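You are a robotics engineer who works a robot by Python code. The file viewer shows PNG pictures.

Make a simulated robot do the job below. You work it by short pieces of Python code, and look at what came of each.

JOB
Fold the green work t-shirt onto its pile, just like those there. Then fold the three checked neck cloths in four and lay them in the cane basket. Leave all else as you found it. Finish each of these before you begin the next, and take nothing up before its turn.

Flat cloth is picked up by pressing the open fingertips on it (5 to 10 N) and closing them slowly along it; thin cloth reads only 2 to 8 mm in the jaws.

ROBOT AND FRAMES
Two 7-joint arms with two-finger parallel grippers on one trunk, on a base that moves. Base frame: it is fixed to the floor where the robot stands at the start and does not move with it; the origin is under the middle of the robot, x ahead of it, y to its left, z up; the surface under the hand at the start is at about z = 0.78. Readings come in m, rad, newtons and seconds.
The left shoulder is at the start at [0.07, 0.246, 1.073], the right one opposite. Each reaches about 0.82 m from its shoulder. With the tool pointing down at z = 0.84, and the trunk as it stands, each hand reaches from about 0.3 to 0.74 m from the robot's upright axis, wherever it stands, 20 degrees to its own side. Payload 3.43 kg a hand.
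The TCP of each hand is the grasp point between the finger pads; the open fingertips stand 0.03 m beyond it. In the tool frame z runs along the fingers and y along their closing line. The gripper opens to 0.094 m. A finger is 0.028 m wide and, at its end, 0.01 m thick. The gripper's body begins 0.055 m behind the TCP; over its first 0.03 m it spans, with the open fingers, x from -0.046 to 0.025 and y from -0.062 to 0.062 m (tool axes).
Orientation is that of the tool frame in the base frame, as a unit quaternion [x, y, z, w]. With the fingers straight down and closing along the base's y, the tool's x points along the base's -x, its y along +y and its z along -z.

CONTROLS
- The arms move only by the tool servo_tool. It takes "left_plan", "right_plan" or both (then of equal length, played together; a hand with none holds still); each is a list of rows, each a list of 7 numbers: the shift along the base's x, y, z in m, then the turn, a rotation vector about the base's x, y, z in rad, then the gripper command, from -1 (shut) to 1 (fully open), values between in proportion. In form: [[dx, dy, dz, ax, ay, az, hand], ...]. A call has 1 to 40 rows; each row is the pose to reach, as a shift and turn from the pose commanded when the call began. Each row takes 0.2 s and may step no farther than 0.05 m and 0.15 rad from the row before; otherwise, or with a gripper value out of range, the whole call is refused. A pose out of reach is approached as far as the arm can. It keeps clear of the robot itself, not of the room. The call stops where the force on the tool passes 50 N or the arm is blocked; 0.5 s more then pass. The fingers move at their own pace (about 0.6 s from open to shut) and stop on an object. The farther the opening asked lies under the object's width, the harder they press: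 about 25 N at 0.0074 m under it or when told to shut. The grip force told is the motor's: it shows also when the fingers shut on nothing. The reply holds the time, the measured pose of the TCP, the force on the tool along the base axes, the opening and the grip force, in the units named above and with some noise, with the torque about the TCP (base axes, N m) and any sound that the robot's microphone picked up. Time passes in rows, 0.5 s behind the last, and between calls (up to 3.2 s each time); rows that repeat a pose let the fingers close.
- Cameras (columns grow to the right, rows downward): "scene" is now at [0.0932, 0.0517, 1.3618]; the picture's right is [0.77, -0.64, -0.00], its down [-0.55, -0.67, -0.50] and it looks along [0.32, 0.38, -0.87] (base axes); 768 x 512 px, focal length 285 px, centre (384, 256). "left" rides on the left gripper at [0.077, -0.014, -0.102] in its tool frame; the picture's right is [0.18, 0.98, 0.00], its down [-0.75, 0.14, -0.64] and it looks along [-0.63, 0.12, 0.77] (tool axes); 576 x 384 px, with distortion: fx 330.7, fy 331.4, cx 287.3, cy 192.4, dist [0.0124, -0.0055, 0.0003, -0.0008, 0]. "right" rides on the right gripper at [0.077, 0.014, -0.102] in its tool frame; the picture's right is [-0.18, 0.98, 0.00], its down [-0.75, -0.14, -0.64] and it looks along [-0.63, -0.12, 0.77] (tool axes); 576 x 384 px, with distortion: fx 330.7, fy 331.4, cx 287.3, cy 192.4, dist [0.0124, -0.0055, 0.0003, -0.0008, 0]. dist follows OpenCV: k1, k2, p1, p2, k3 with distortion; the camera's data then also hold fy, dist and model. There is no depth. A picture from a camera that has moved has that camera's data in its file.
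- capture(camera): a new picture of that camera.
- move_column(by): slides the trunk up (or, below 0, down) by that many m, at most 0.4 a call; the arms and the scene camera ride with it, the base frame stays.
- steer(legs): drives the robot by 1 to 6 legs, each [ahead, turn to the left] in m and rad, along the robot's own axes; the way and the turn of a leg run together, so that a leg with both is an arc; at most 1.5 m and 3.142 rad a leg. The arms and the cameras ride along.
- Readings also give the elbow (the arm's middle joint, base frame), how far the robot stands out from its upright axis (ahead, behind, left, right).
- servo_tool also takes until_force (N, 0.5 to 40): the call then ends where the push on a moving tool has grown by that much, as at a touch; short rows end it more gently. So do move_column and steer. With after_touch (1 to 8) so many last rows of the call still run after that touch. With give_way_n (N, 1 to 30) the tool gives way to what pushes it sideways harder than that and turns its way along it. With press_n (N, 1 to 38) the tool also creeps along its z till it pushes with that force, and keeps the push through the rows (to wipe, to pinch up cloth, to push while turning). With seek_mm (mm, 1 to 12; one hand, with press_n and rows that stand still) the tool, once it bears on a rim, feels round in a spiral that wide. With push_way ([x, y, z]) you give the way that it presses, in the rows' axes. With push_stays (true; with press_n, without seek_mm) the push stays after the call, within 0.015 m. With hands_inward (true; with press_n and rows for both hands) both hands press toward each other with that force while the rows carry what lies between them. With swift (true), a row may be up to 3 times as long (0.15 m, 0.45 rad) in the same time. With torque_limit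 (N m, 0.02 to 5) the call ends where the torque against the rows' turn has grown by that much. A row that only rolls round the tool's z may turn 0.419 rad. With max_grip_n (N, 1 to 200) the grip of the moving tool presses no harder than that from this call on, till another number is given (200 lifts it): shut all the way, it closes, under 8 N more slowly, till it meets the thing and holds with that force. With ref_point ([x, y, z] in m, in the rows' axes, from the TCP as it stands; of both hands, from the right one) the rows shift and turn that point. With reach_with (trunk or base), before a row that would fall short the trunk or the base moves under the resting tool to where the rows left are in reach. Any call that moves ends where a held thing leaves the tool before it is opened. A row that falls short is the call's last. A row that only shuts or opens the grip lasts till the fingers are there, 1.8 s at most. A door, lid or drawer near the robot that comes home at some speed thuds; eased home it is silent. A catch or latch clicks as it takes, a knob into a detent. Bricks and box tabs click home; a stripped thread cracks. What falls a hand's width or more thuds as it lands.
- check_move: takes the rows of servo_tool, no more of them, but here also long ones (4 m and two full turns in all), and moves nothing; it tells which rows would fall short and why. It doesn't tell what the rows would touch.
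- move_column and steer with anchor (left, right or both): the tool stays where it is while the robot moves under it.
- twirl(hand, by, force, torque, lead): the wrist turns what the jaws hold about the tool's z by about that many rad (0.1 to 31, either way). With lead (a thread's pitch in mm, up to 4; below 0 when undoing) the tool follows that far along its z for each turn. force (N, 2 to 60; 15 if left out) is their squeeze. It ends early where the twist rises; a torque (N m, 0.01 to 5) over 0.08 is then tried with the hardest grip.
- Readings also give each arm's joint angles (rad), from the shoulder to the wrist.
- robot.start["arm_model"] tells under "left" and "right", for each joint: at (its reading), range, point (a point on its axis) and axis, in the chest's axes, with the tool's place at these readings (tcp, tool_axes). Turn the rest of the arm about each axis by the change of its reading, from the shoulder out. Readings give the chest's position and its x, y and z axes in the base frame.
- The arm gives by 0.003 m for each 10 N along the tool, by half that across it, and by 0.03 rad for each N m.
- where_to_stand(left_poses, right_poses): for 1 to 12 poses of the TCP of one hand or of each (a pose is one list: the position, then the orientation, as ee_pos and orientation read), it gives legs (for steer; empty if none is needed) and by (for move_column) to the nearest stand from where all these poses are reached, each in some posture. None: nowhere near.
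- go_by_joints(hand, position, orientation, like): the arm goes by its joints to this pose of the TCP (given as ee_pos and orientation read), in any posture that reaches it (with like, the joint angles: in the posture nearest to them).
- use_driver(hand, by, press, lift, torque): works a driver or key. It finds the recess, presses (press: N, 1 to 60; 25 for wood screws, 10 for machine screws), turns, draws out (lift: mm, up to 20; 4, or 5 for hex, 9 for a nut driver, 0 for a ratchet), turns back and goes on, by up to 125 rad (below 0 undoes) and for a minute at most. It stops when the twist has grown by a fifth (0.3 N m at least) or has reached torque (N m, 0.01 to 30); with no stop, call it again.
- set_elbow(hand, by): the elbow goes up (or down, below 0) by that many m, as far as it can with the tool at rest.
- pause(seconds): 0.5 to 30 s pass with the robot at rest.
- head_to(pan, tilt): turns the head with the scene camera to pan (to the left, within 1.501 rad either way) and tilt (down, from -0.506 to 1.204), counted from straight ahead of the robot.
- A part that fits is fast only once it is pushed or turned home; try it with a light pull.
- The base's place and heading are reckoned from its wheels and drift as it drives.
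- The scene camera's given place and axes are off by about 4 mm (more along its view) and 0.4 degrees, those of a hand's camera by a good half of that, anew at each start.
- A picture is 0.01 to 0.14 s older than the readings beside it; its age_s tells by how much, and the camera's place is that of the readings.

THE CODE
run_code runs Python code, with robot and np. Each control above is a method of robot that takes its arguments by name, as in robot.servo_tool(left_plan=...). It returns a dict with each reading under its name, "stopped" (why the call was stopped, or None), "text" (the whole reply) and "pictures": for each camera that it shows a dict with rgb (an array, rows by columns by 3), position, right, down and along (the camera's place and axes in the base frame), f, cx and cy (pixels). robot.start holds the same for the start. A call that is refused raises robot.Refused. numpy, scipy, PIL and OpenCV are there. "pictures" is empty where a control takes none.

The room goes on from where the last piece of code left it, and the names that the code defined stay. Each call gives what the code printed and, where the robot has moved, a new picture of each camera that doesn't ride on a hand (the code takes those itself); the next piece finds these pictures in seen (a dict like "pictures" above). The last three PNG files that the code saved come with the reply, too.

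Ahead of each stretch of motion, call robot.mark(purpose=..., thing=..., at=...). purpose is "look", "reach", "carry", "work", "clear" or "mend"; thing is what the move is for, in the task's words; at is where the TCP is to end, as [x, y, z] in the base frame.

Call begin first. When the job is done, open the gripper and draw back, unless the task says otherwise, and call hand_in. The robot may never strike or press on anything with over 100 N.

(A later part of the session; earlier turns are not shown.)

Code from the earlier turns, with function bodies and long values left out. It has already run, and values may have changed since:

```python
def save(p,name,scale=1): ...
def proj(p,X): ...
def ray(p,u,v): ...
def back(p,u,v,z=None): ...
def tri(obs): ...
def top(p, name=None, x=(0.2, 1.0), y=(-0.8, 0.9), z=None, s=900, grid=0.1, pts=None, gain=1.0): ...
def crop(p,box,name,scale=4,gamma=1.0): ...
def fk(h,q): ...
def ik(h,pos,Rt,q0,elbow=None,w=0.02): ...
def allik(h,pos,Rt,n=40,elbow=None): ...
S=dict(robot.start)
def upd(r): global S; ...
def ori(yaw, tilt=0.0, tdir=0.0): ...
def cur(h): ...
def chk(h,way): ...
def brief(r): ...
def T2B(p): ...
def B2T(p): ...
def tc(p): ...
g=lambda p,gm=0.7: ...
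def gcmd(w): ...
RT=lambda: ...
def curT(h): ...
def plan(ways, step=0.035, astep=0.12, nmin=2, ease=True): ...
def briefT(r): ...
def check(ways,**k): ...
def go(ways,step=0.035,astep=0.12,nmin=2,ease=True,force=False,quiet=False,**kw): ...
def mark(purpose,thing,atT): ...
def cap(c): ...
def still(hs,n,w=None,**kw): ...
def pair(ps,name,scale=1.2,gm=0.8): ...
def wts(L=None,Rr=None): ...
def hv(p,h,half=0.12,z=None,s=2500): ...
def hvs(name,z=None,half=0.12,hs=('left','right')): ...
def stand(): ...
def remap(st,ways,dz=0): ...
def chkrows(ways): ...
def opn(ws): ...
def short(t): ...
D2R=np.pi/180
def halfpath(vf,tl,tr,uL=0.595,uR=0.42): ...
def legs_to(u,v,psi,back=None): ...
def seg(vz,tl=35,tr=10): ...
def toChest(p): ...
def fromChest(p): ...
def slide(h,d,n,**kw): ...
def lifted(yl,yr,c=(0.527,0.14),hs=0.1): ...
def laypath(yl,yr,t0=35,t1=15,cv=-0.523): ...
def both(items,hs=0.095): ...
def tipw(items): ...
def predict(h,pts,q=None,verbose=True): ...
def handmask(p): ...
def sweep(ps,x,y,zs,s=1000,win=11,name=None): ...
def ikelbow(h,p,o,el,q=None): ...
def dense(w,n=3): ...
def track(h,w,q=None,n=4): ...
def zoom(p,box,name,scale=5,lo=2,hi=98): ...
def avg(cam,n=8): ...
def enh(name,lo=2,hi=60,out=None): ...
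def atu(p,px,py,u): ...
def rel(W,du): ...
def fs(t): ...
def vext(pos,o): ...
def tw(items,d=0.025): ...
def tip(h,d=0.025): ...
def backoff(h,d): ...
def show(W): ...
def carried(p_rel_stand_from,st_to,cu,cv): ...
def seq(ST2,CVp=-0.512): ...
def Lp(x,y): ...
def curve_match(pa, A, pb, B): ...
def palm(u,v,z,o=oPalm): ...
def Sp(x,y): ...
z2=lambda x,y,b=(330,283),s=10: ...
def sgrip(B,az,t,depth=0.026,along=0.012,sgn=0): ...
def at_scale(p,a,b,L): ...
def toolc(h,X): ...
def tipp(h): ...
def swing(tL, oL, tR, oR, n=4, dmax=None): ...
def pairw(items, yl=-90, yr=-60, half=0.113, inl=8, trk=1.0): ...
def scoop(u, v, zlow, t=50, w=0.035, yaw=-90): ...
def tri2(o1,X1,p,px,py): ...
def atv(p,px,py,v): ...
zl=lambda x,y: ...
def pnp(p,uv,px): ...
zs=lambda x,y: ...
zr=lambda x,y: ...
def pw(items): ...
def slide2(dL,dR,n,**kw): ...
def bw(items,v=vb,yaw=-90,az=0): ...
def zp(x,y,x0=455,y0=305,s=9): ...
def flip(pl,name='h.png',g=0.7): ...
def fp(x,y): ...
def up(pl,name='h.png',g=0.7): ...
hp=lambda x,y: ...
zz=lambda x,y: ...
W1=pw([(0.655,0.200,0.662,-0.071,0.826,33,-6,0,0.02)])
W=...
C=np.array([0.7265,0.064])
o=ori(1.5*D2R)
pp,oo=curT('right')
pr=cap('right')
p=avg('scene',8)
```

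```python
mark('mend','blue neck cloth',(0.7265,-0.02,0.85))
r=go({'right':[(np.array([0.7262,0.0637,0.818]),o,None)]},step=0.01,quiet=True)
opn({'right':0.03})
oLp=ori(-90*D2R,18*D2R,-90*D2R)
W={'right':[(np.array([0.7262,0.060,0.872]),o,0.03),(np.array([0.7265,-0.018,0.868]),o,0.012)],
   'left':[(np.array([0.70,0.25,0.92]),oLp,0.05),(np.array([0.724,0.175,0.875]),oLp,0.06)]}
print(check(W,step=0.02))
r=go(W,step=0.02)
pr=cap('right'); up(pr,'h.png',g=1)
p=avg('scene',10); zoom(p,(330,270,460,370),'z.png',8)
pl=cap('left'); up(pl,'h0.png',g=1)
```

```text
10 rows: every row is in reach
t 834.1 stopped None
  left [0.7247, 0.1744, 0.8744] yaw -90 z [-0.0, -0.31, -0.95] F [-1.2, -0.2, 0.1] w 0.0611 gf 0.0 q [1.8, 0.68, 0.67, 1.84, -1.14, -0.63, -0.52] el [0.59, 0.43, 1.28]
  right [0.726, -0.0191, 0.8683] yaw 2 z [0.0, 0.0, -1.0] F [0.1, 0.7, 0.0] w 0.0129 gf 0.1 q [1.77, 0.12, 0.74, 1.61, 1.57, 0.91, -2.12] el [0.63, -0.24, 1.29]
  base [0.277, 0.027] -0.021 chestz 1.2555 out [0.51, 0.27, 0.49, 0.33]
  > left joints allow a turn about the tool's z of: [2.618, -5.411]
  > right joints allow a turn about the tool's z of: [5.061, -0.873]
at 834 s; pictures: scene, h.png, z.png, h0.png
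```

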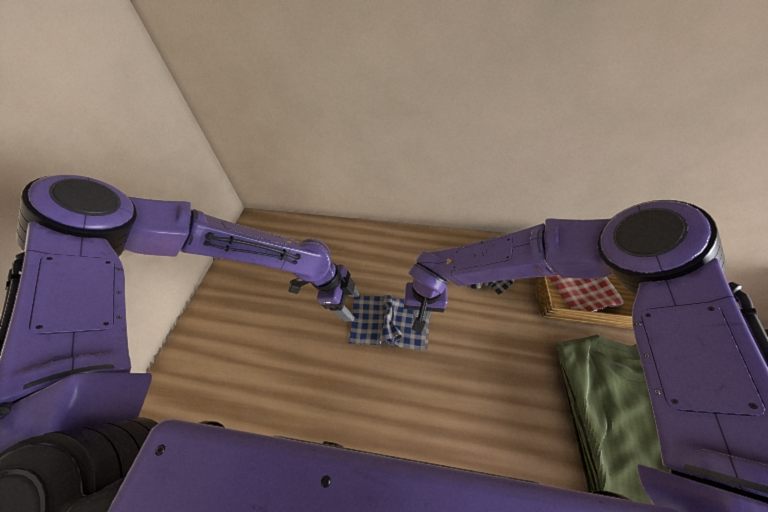

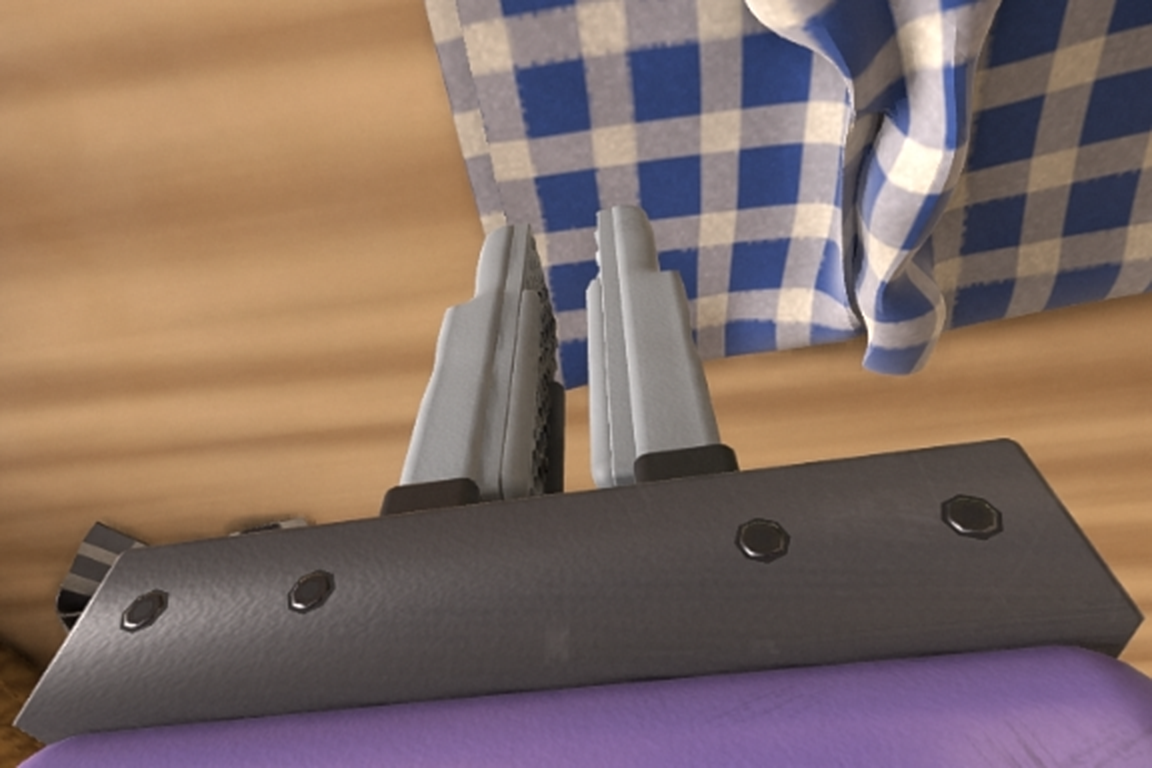

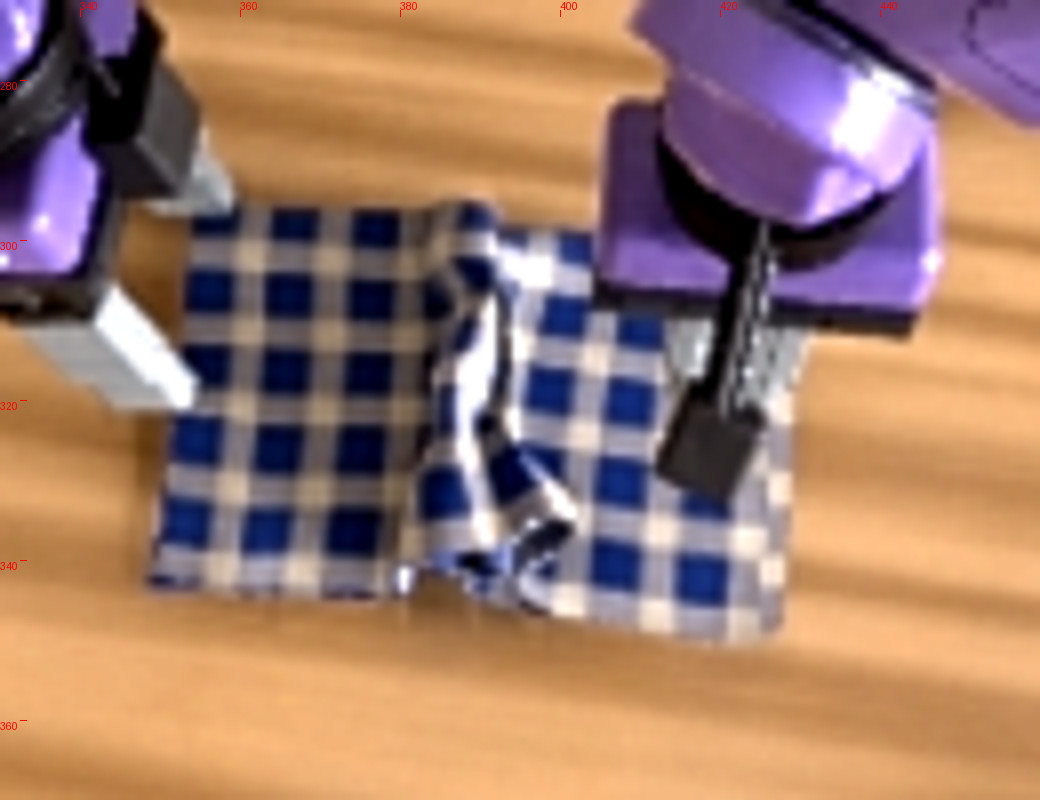

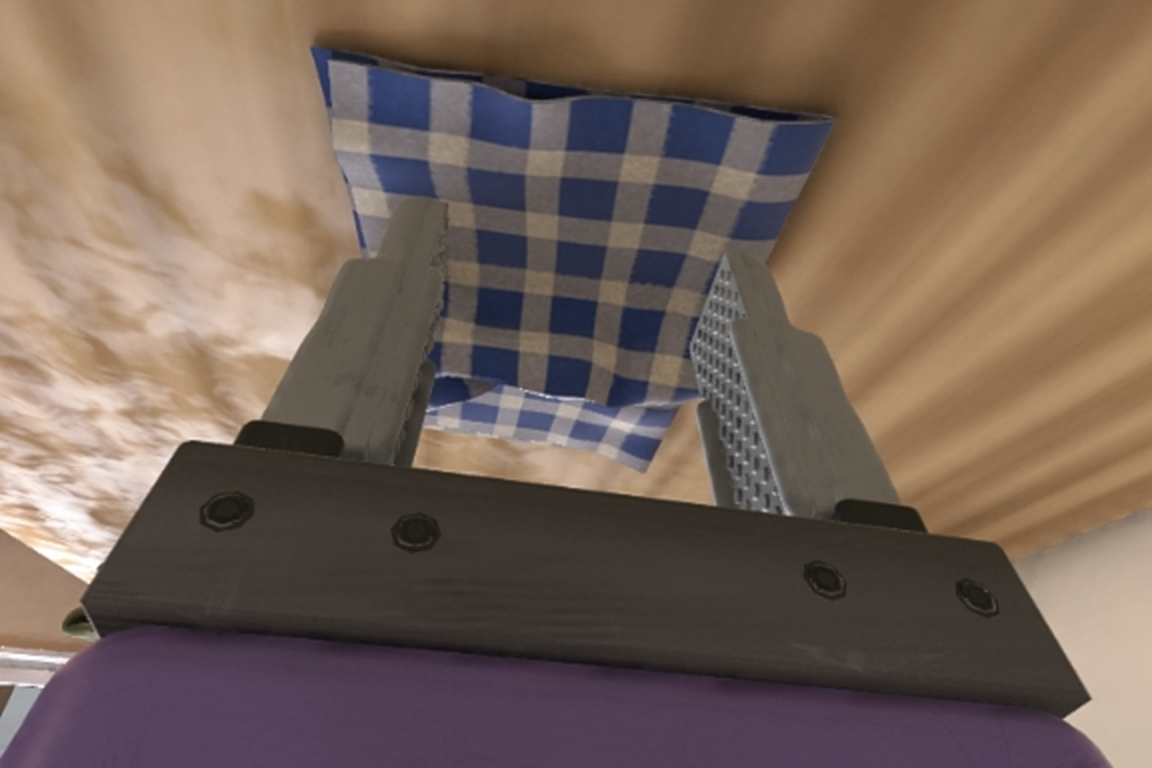

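```python
W={'right':[(np.array([0.7265,-0.014,0.818]),o,0.012)],'left':tw([(np.array([0.724,0.135,0.793]),oLp,0.06)],0.03)}
r=go(W,step=0.014)
r=still(['left','right'],4,press_n=4)
r=slide2(np.array([0,0.022,0]),np.array([0,-0.022,0]),8,press_n=4)
pr=cap('right'); up(pr,'h.png',g=1)
p=avg('scene',10); zoom(p,(330,270,460,370),'z.png',8)
pl=cap('left'); up(pl,'h0.png',g=1)
```

```text
t 836.1 stopped None
  left [0.7239, 0.1444, 0.8221] yaw -90 z [0.0, -0.31, -0.95] F [-0.3, 0.1, 0.7] w 0.0611 gf 0.1 q [1.66, 0.52, 0.67, 1.72, -1.22, -0.49, -0.48] el [0.62, 0.4, 1.25]
  right [0.7268, -0.0133, 0.8183] yaw 2 z [0.0, -0.01, -1.0] F [0.0, -0.5, 0.3] w 0.0129 gf 0.1 q [1.64, 0.06, 0.72, 1.48, 1.54, 0.87, -2.11] el [0.63, -0.22, 1.25]
  base [0.277, 0.027] -0.021 chestz 1.2555 out [0.51, 0.27, 0.45, 0.32]
  > left joints allow a turn about the tool's z of: [2.618, -5.411]
  > right joints allow a turn about the tool's z of: [5.061, -0.873]
t 837.4 stopped None
  left [0.7233, 0.1437, 0.8176] yaw -90 z [0.0, -0.31, -0.95] F [-0.0, -0.8, 0.1] w 0.0611 gf 0.0 q [1.66, 0.51, 0.66, 1.7, -1.22, -0.48, -0.48] el [0.62, 0.39, 1.25]
  right [0.7266, -0.0132, 0.8132] yaw 2 z [0.0, -0.01, -1.0] F [0.1, -0.1, 0.2] w 0.0129 gf 0.0 q [1.62, 0.05, 0.72, 1.46, 1.53, 0.86, -2.11] el [0.63, -0.22, 1.24]
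  base [0.277, 0.027] -0.021 chestz 1.2555 out [0.51, 0.27, 0.45, 0.32]
  > left joints allow a turn about the tool's z of: [2.618, -5.411]
  > right joints allow a turn about the tool's z of: [5.061, -0.873]
t 840.4 stopped None
  left [0.7231, 0.1621, 0.8141] yaw -90 z [0.0, -0.31, -0.95] F [-0.9, -2.5, 8.3] w 0.0581 gf 0.3 q [1.64, 0.56, 0.66, 1.7, -1.19, -0.5, -0.56] el [0.61, 0.41, 1.25]
  right [0.7264, -0.0351, 0.8126] yaw 2 z [0.01, -0.01, -1.0] F [-0.3, 2.0, 3.5] w 0.0126 gf 0.0 q [1.64, 0.11, 0.7, 1.51, 1.52, 0.84, -2.11] el [0.63, -0.24, 1.25]
  base [0.277, 0.027] -0.021 chestz 1.2555 out [0.51, 0.27, 0.46, 0.33]
  > left joints allow a turn about the tool's z of: [2.443, -5.411]
  > right joints allow a turn about the tool's z of: [6.283, -0.873]
at 840 s; pictures: scene, h.png, z.png, h0.png
```

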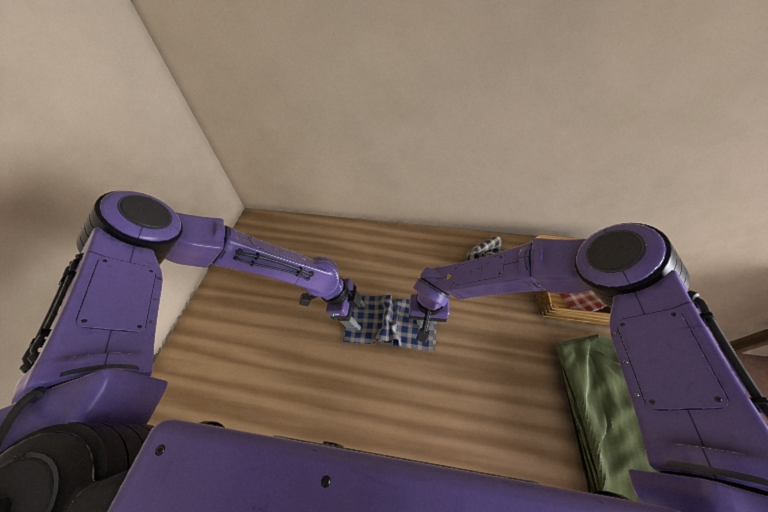

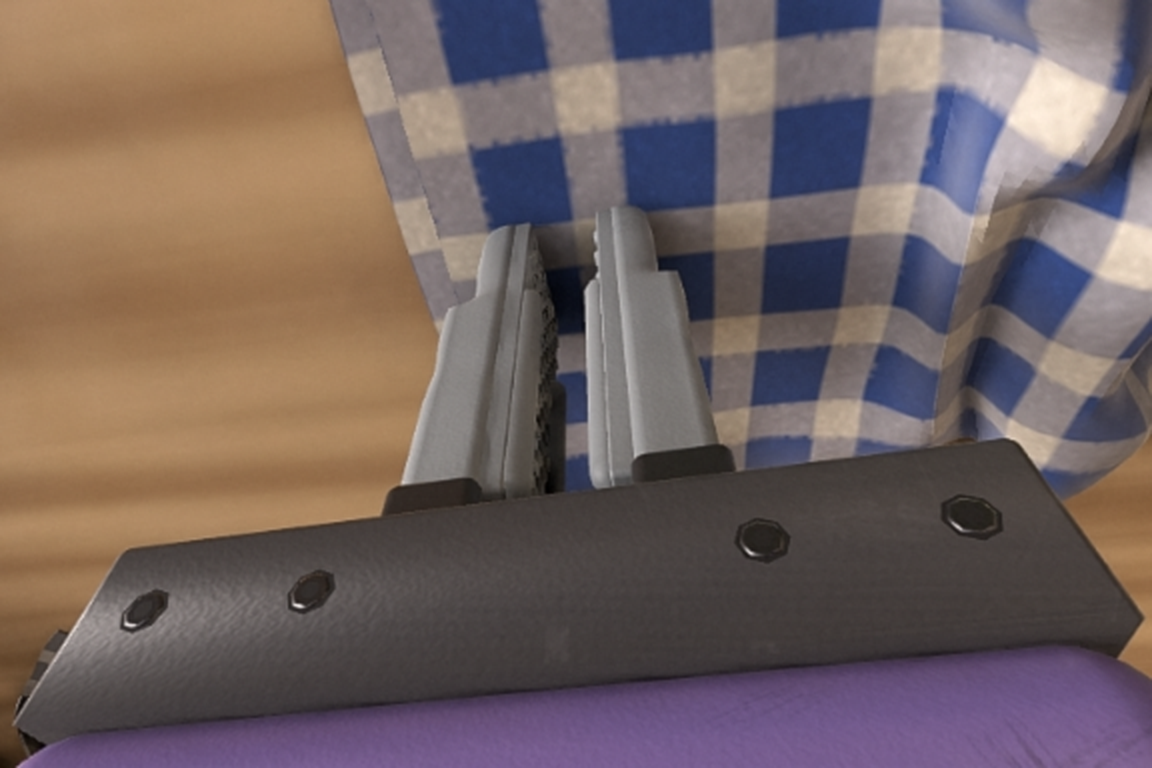

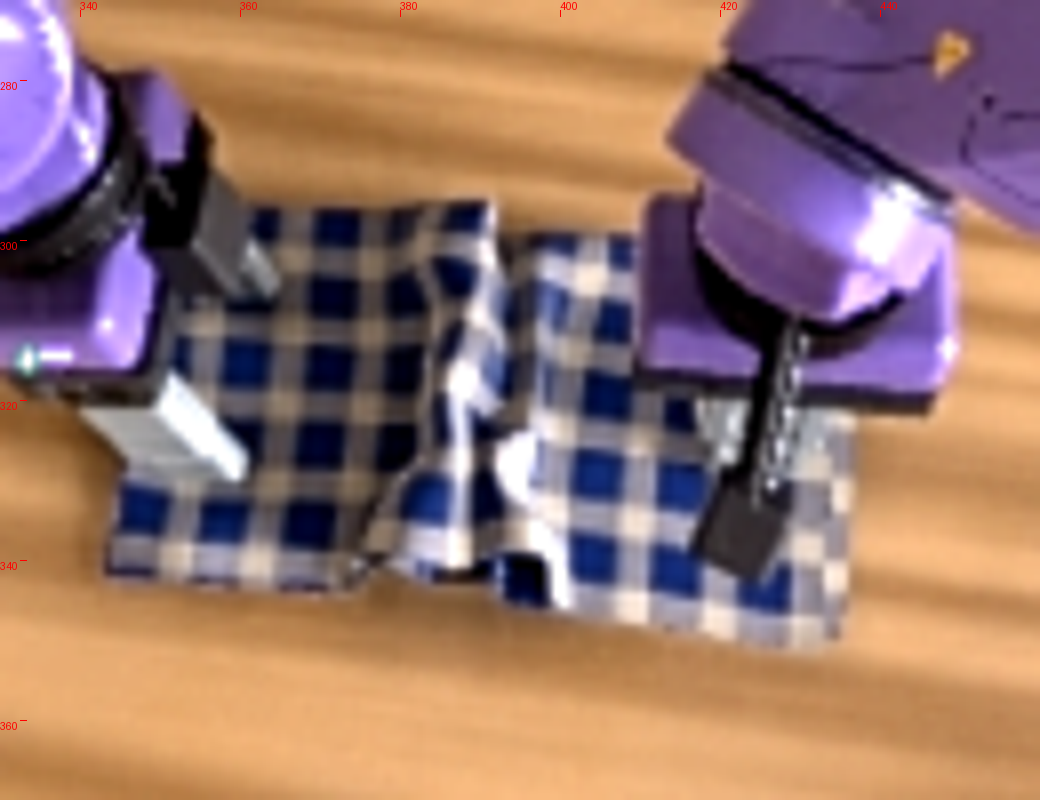

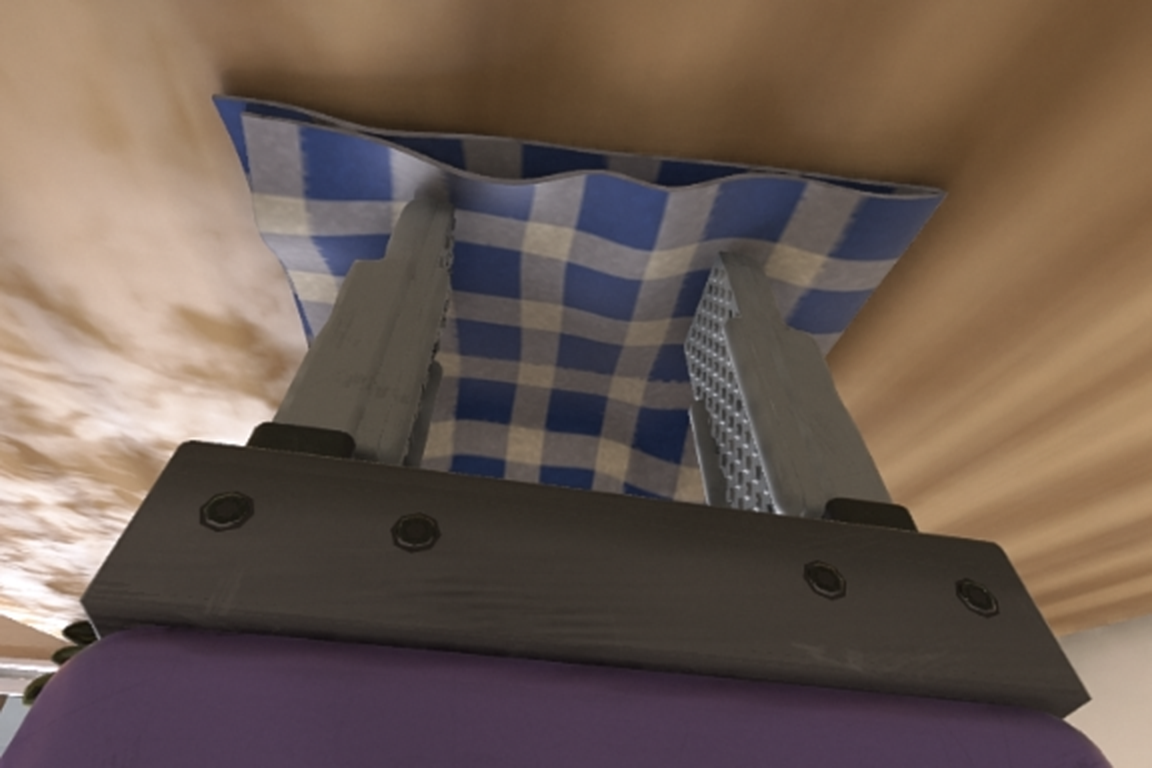

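```python
r=slide2(np.array([0,0.014,0]),np.array([0,-0.012,0]),6,press_n=4)
pr=cap('right'); up(pr,'h.png',g=1)
p=avg('scene',10); zoom(p,(330,270,460,370),'z.png',8)
```

```text
t 843.0 stopped None
  left [0.7231, 0.1764, 0.8141] yaw -90 z [0.0, -0.31, -0.95] F [-1.0, -3.2, 8.3] w 0.0577 gf 0.3 q [1.64, 0.61, 0.66, 1.71, -1.18, -0.5, -0.61] el [0.6, 0.42, 1.25]
  right [0.7264, -0.0469, 0.8126] yaw 2 z [0.01, -0.01, -1.0] F [0.4, 1.8, 3.0] w 0.0126 gf 0.0 q [1.64, 0.13, 0.68, 1.53, 1.51, 0.82, -2.11] el [0.63, -0.25, 1.25]
  base [0.277, 0.027] -0.021 chestz 1.2555 out [0.51, 0.27, 0.48, 0.34]
  > left joints allow a turn about the tool's z of: [2.443, -5.411]
  > right joints allow a turn about the tool's z of: [6.283, -0.873]
at 843 s; pictures: scene, h.png, z.png
```

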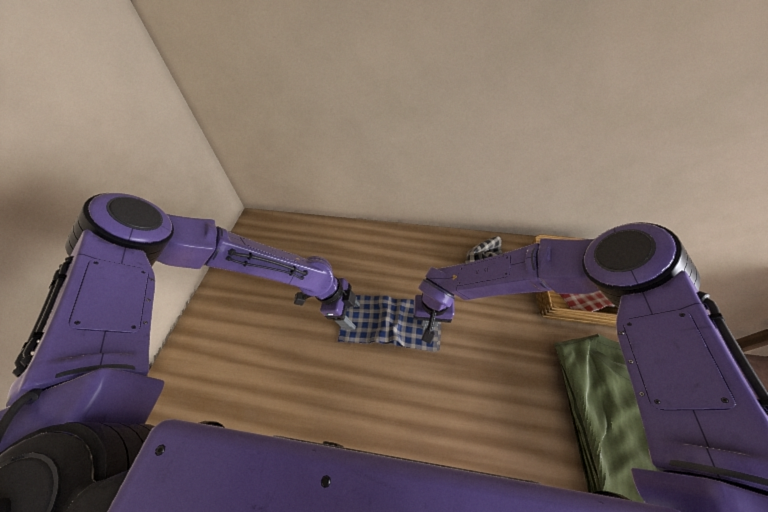

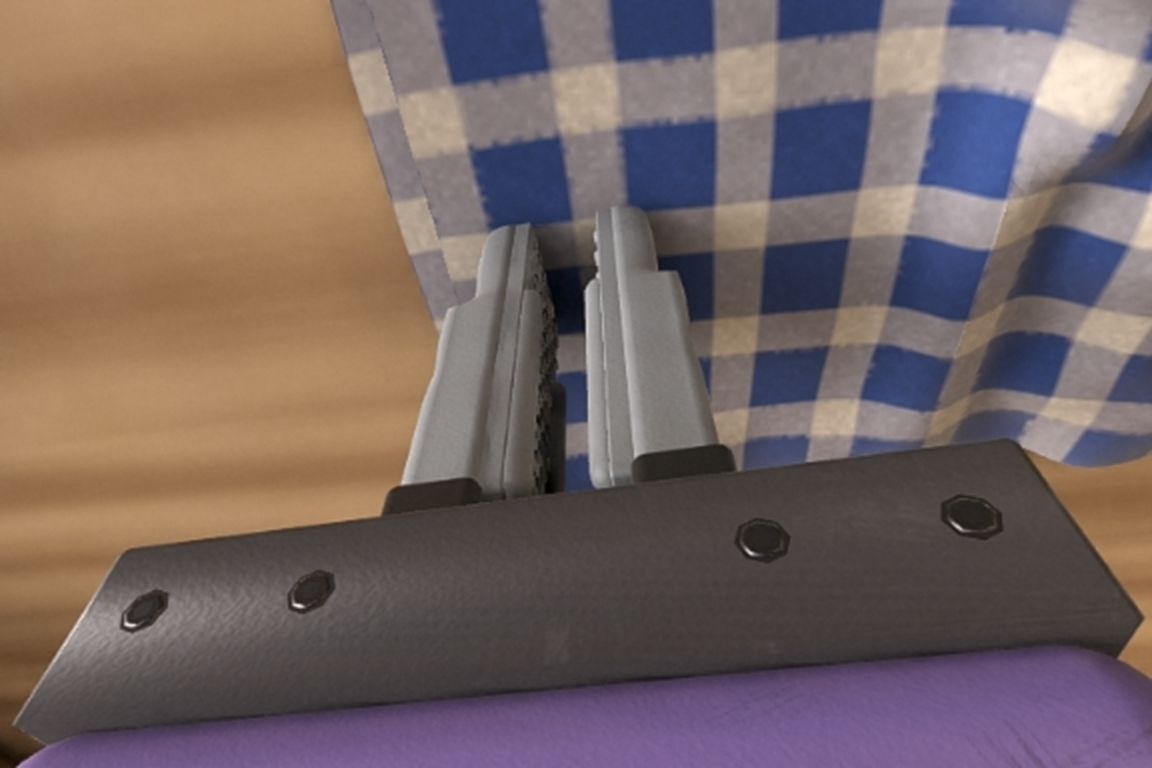

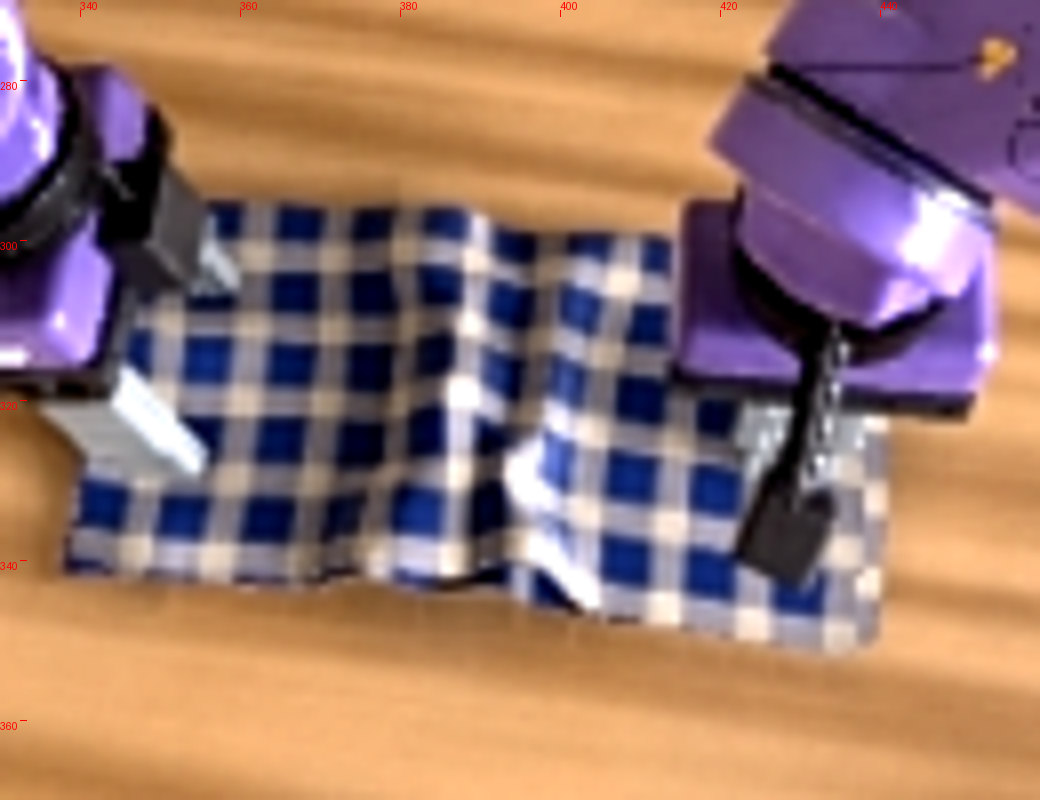

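```python
r=slide2(np.array([0,0.005,0]),np.array([0,-0.005,0]),4,press_n=4)
pL=curT('left')[0]; pR=curT('right')[0]
W={'left':[(pL+np.array([0,0.004,0.03]),oLp,0.058),(np.array([0.68,0.283,0.95]),oLp,0.034)],
   'right':[(pR+np.array([0,0.004,0.03]),o,0.02),(np.array([0.7265,0.068,0.85]),o,0.056)]}
print(check(W,step=0.025))
r=go(W,step=0.025)
pr=cap('right'); up(pr,'h.png',g=1)
p=avg('scene',10); zoom(p,(325,270,455,370),'z.png',8)
top(pr,'t.png',x=(0.62,0.84),y=(-0.11,0.24),z=0.785,s=2800,grid=0.025)
```

```text
t 845.1 stopped None
  left [0.7231, 0.182, 0.8141] yaw -90 z [0.0, -0.32, -0.95] F [-0.8, -2.0, 6.0] w 0.0577 gf 0.8 q [1.64, 0.62, 0.66, 1.71, -1.17, -0.5, -0.62] el [0.6, 0.42, 1.25]
  right [0.7269, -0.0513, 0.8125] yaw 2 z [0.01, -0.0, -1.0] F [0.0, 2.0, 4.9] w 0.0122 gf 0.1 q [1.65, 0.15, 0.68, 1.54, 1.51, 0.82, -2.12] el [0.63, -0.25, 1.25]
  base [0.277, 0.027] -0.021 chestz 1.2555 out [0.51, 0.27, 0.48, 0.34]
  > left joints allow a turn about the tool's z of: [2.443, -5.411]
  > right joints allow a turn about the tool's z of: [6.283, -0.873]
10 rows: every row is in reach
t 847.6 stopped None
  left [0.6802, 0.2831, 0.9475] yaw -90 z [0.0, -0.31, -0.95] F [-0.5, -1.2, 0.7] w 0.0352 gf 0.0 q [2.25, 1.16, 0.4, 2.12, -1.09, -0.9, -0.68] el [0.47, 0.53, 1.31]
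  right [0.7262, 0.0674, 0.8478] yaw 1 z [-0.01, -0.01, -1.0] F [0.1, -0.3, 0.0] w 0.0544 gf 0.0 q [1.62, -0.11, 0.83, 1.33, 1.59, 1.02, -2.14] el [0.63, -0.17, 1.24]
  base [0.277, 0.027] -0.021 chestz 1.2549 out [0.51, 0.27, 0.59, 0.31]
  > left joints allow a turn about the tool's z of: [2.443, -5.411]
  > right joints allow a turn about the tool's z of: [5.236, -0.873]
at 848 s; pictures: scene, h.png, z.png, t.png
```

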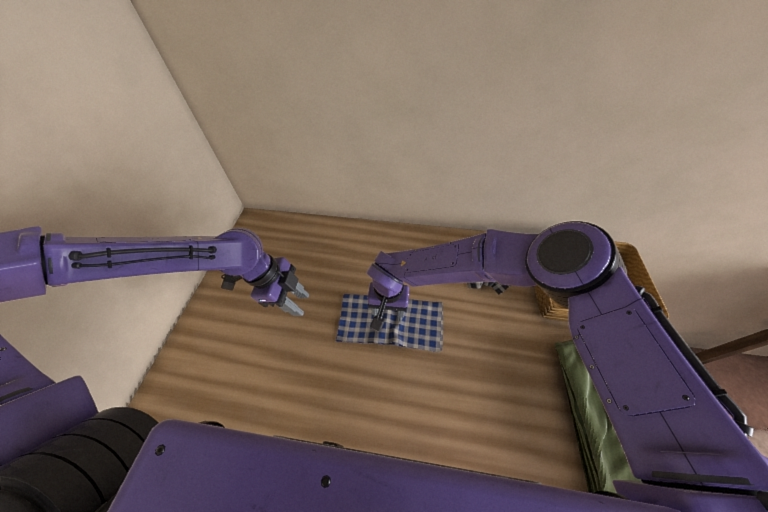

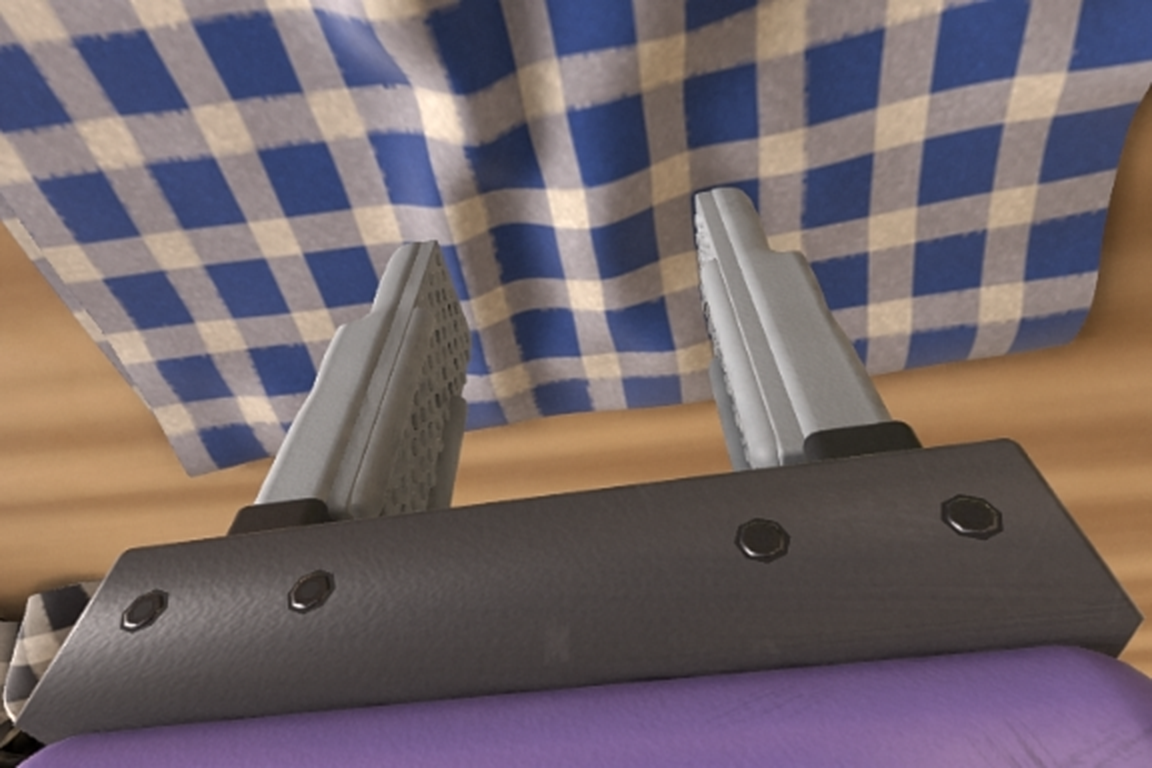

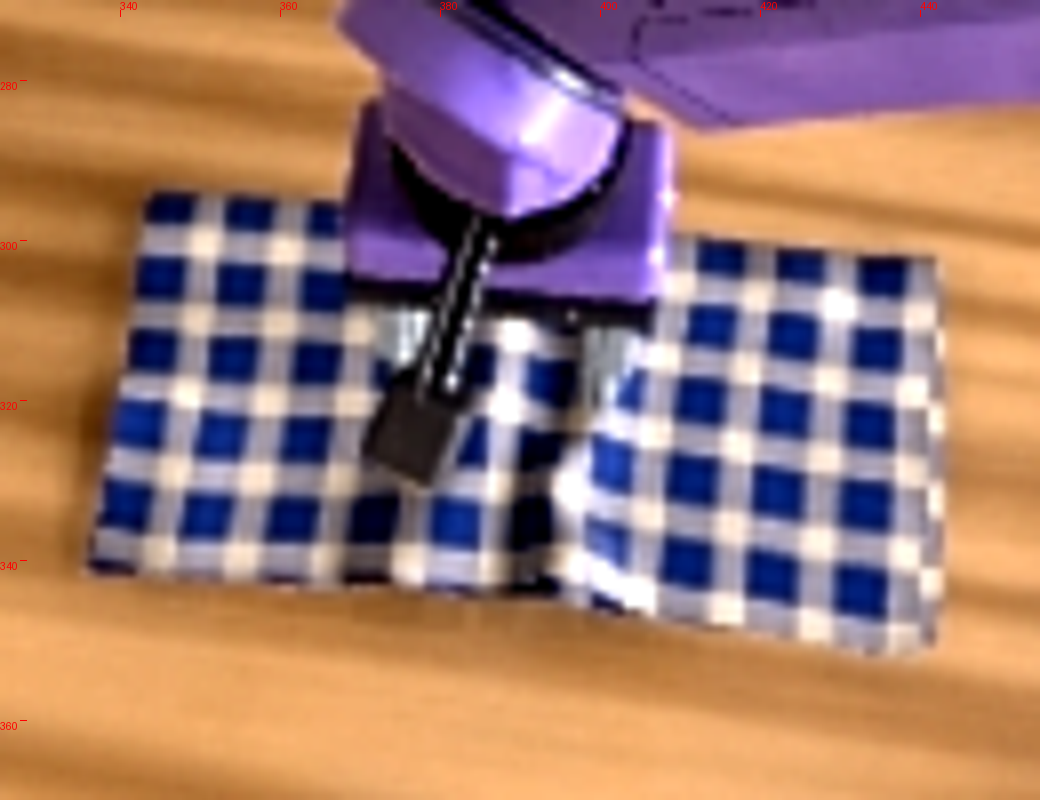

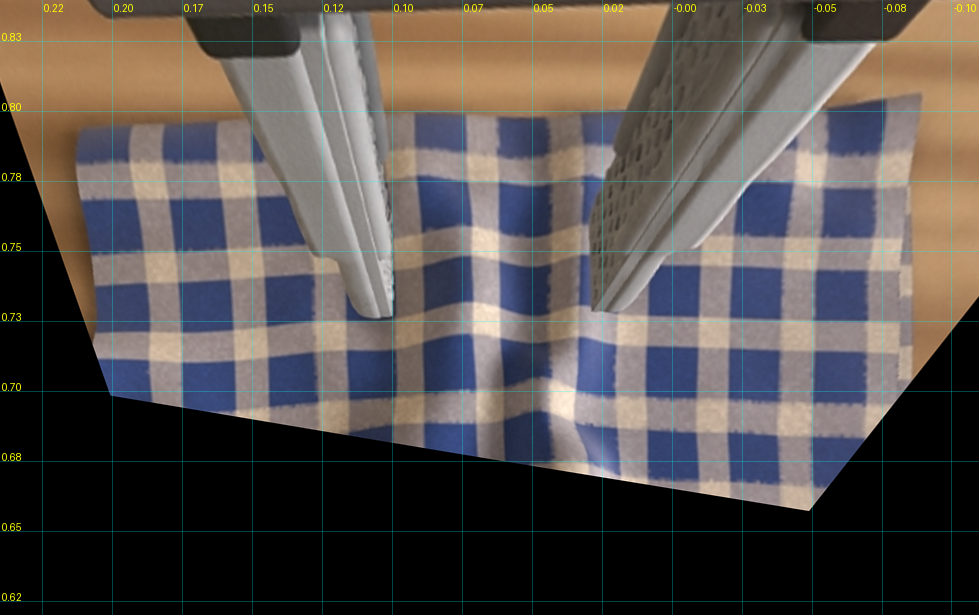

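```python
mark('work','blue neck cloth',(0.7265,0.066,0.812))
r=go({'right':[(np.array([0.7265,0.068,0.816]),o,0.054)]},step=0.014,quiet=True)
r=still(['right'],4,press_n=8)
r=still(['right'],6,w=0.024,press_n=8)
pr=cap('right'); up(pr,'h.png',g=1)
p=avg('scene',10); zoom(p,(325,270,455,370),'z.png',8)
```

```text
t 850.0 stopped None
  left [0.6795, 0.283, 0.9479] yaw -90 z [0.01, -0.31, -0.95] F [-0.5, -0.9, 0.2] w 0.0352 gf 0.0 q [2.25, 1.16, 0.4, 2.12, -1.09, -0.9, -0.68] el [0.47, 0.53, 1.31]
  right [0.7262, 0.0675, 0.8121] yaw 2 z [0.0, 0.0, -1.0] F [-1.2, -1.3, 9.0] w 0.0544 gf 0.4 q [1.52, -0.13, 0.8, 1.24, 1.56, 0.97, -2.15] el [0.63, -0.17, 1.22]
  base [0.277, 0.027] -0.021 chestz 1.2551 out [0.51, 0.27, 0.59, 0.31]
  > right joints allow a turn about the tool's z of: [5.061, -0.698]
t 852.2 stopped None
  left [0.6799, 0.2832, 0.9476] yaw -90 z [0.0, -0.31, -0.95] F [-0.1, -0.9, 0.3] w 0.0352 gf 0.0 q [2.25, 1.16, 0.4, 2.12, -1.09, -0.9, -0.68] el [0.47, 0.53, 1.31]
  right [0.726, 0.0681, 0.8121] yaw 2 z [0.01, 0.0, -1.0] F [-0.1, 0.2, 8.6] w 0.0241 gf 1.3 q [1.52, -0.13, 0.79, 1.24, 1.56, 0.97, -2.14] el [0.63, -0.17, 1.22]
  base [0.277, 0.027] -0.021 chestz 1.2549 out [0.51, 0.27, 0.59, 0.31]
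  > right joints allow a turn about the tool's z of: [5.061, -0.698]
at 852 s; pictures: scene, h.png, z.png
```

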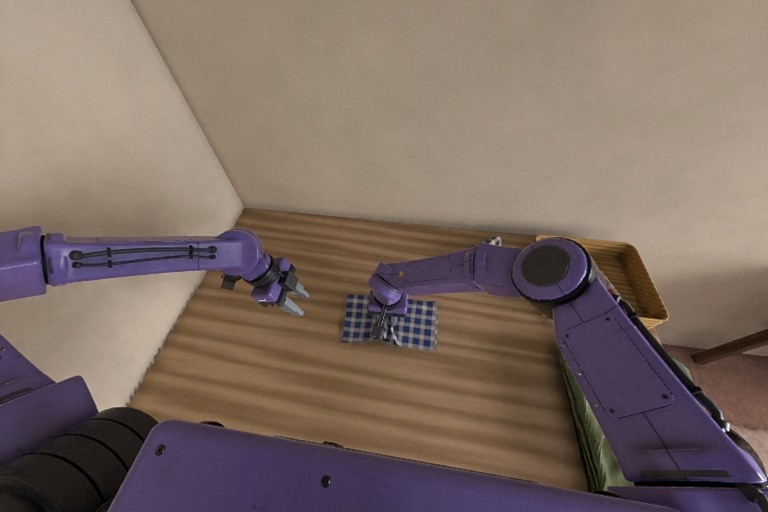

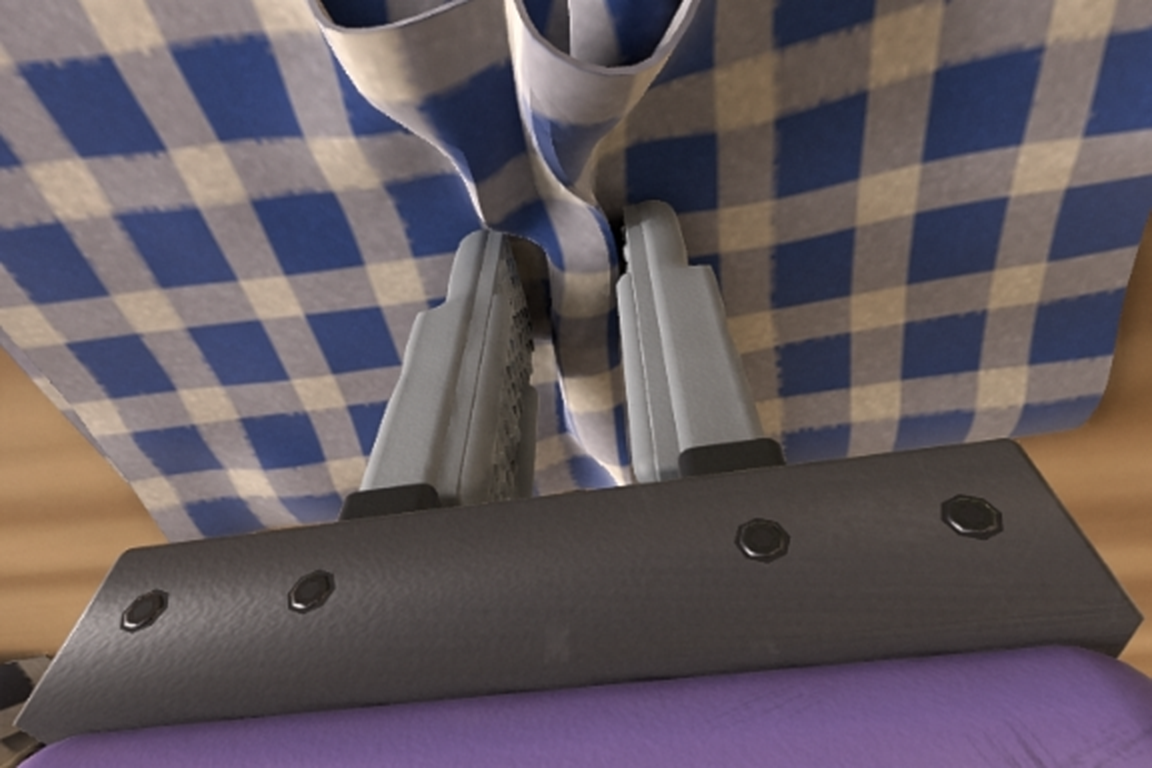

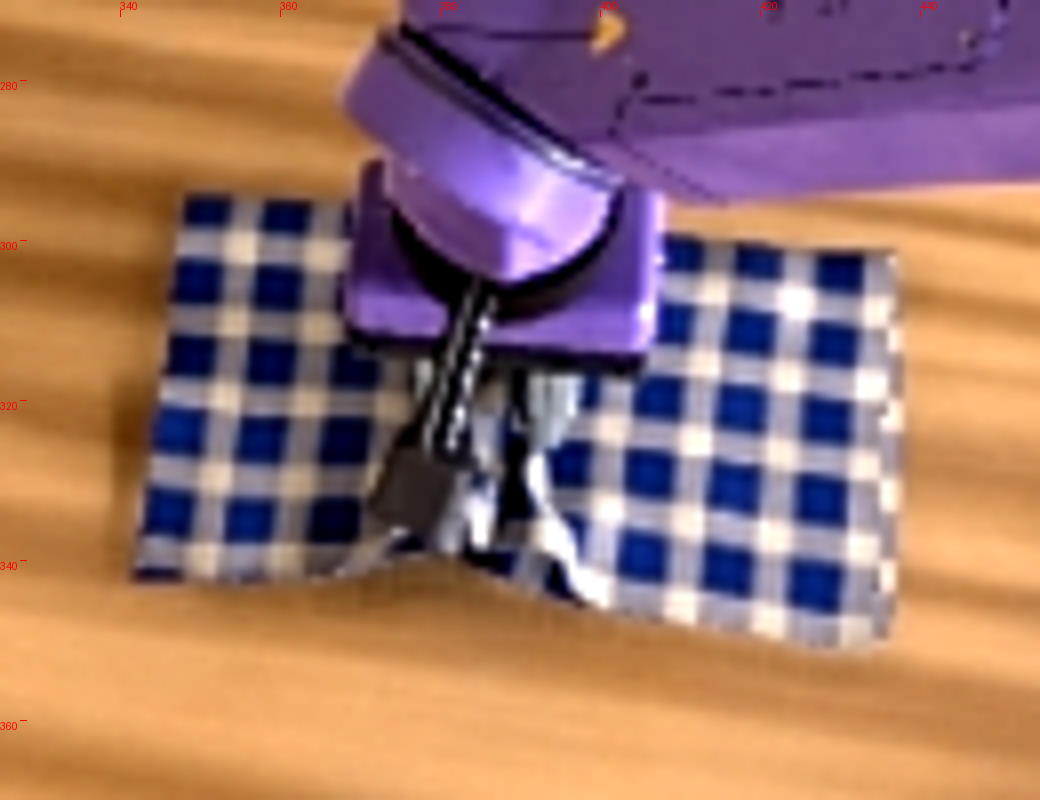

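```python
a=back(p,*zp(157,390,325,270,8),0.784); b=back(p,*zp(897,470,325,270,8),0.784); print(a,b,(a+b)/2)
vc=(a[1]+b[1])/2+0.0005
r=go({'right':[(np.array([0.7262,0.067,0.826]),o,0.03),(np.array([0.7262,vc,0.828]),o,0.07)]},step=0.01,nmin=5,quiet=True)
pr=cap('right'); up(pr,'h0.png',g=1)
p=avg('scene',8); zoom(p,(325,270,455,370),'z.png',8)
top(pr,'t.png',x=(0.62,0.84),y=(-0.11,0.24),z=0.785,s=2800,grid=0.025)
top(p,'t2.png',x=(0.62,0.84),y=(-0.11,0.24),z=0.784,s=2800,grid=0.025)
print(curT('right')[0],S['right_grip_width'])
```

```text
[0.71  0.191 0.784] [ 0.715 -0.07   0.784] [0.712 0.061 0.784]
[0.727 0.061 0.825] 0.0699
at 854 s; pictures: scene, z.png, t.png, t2.png
```

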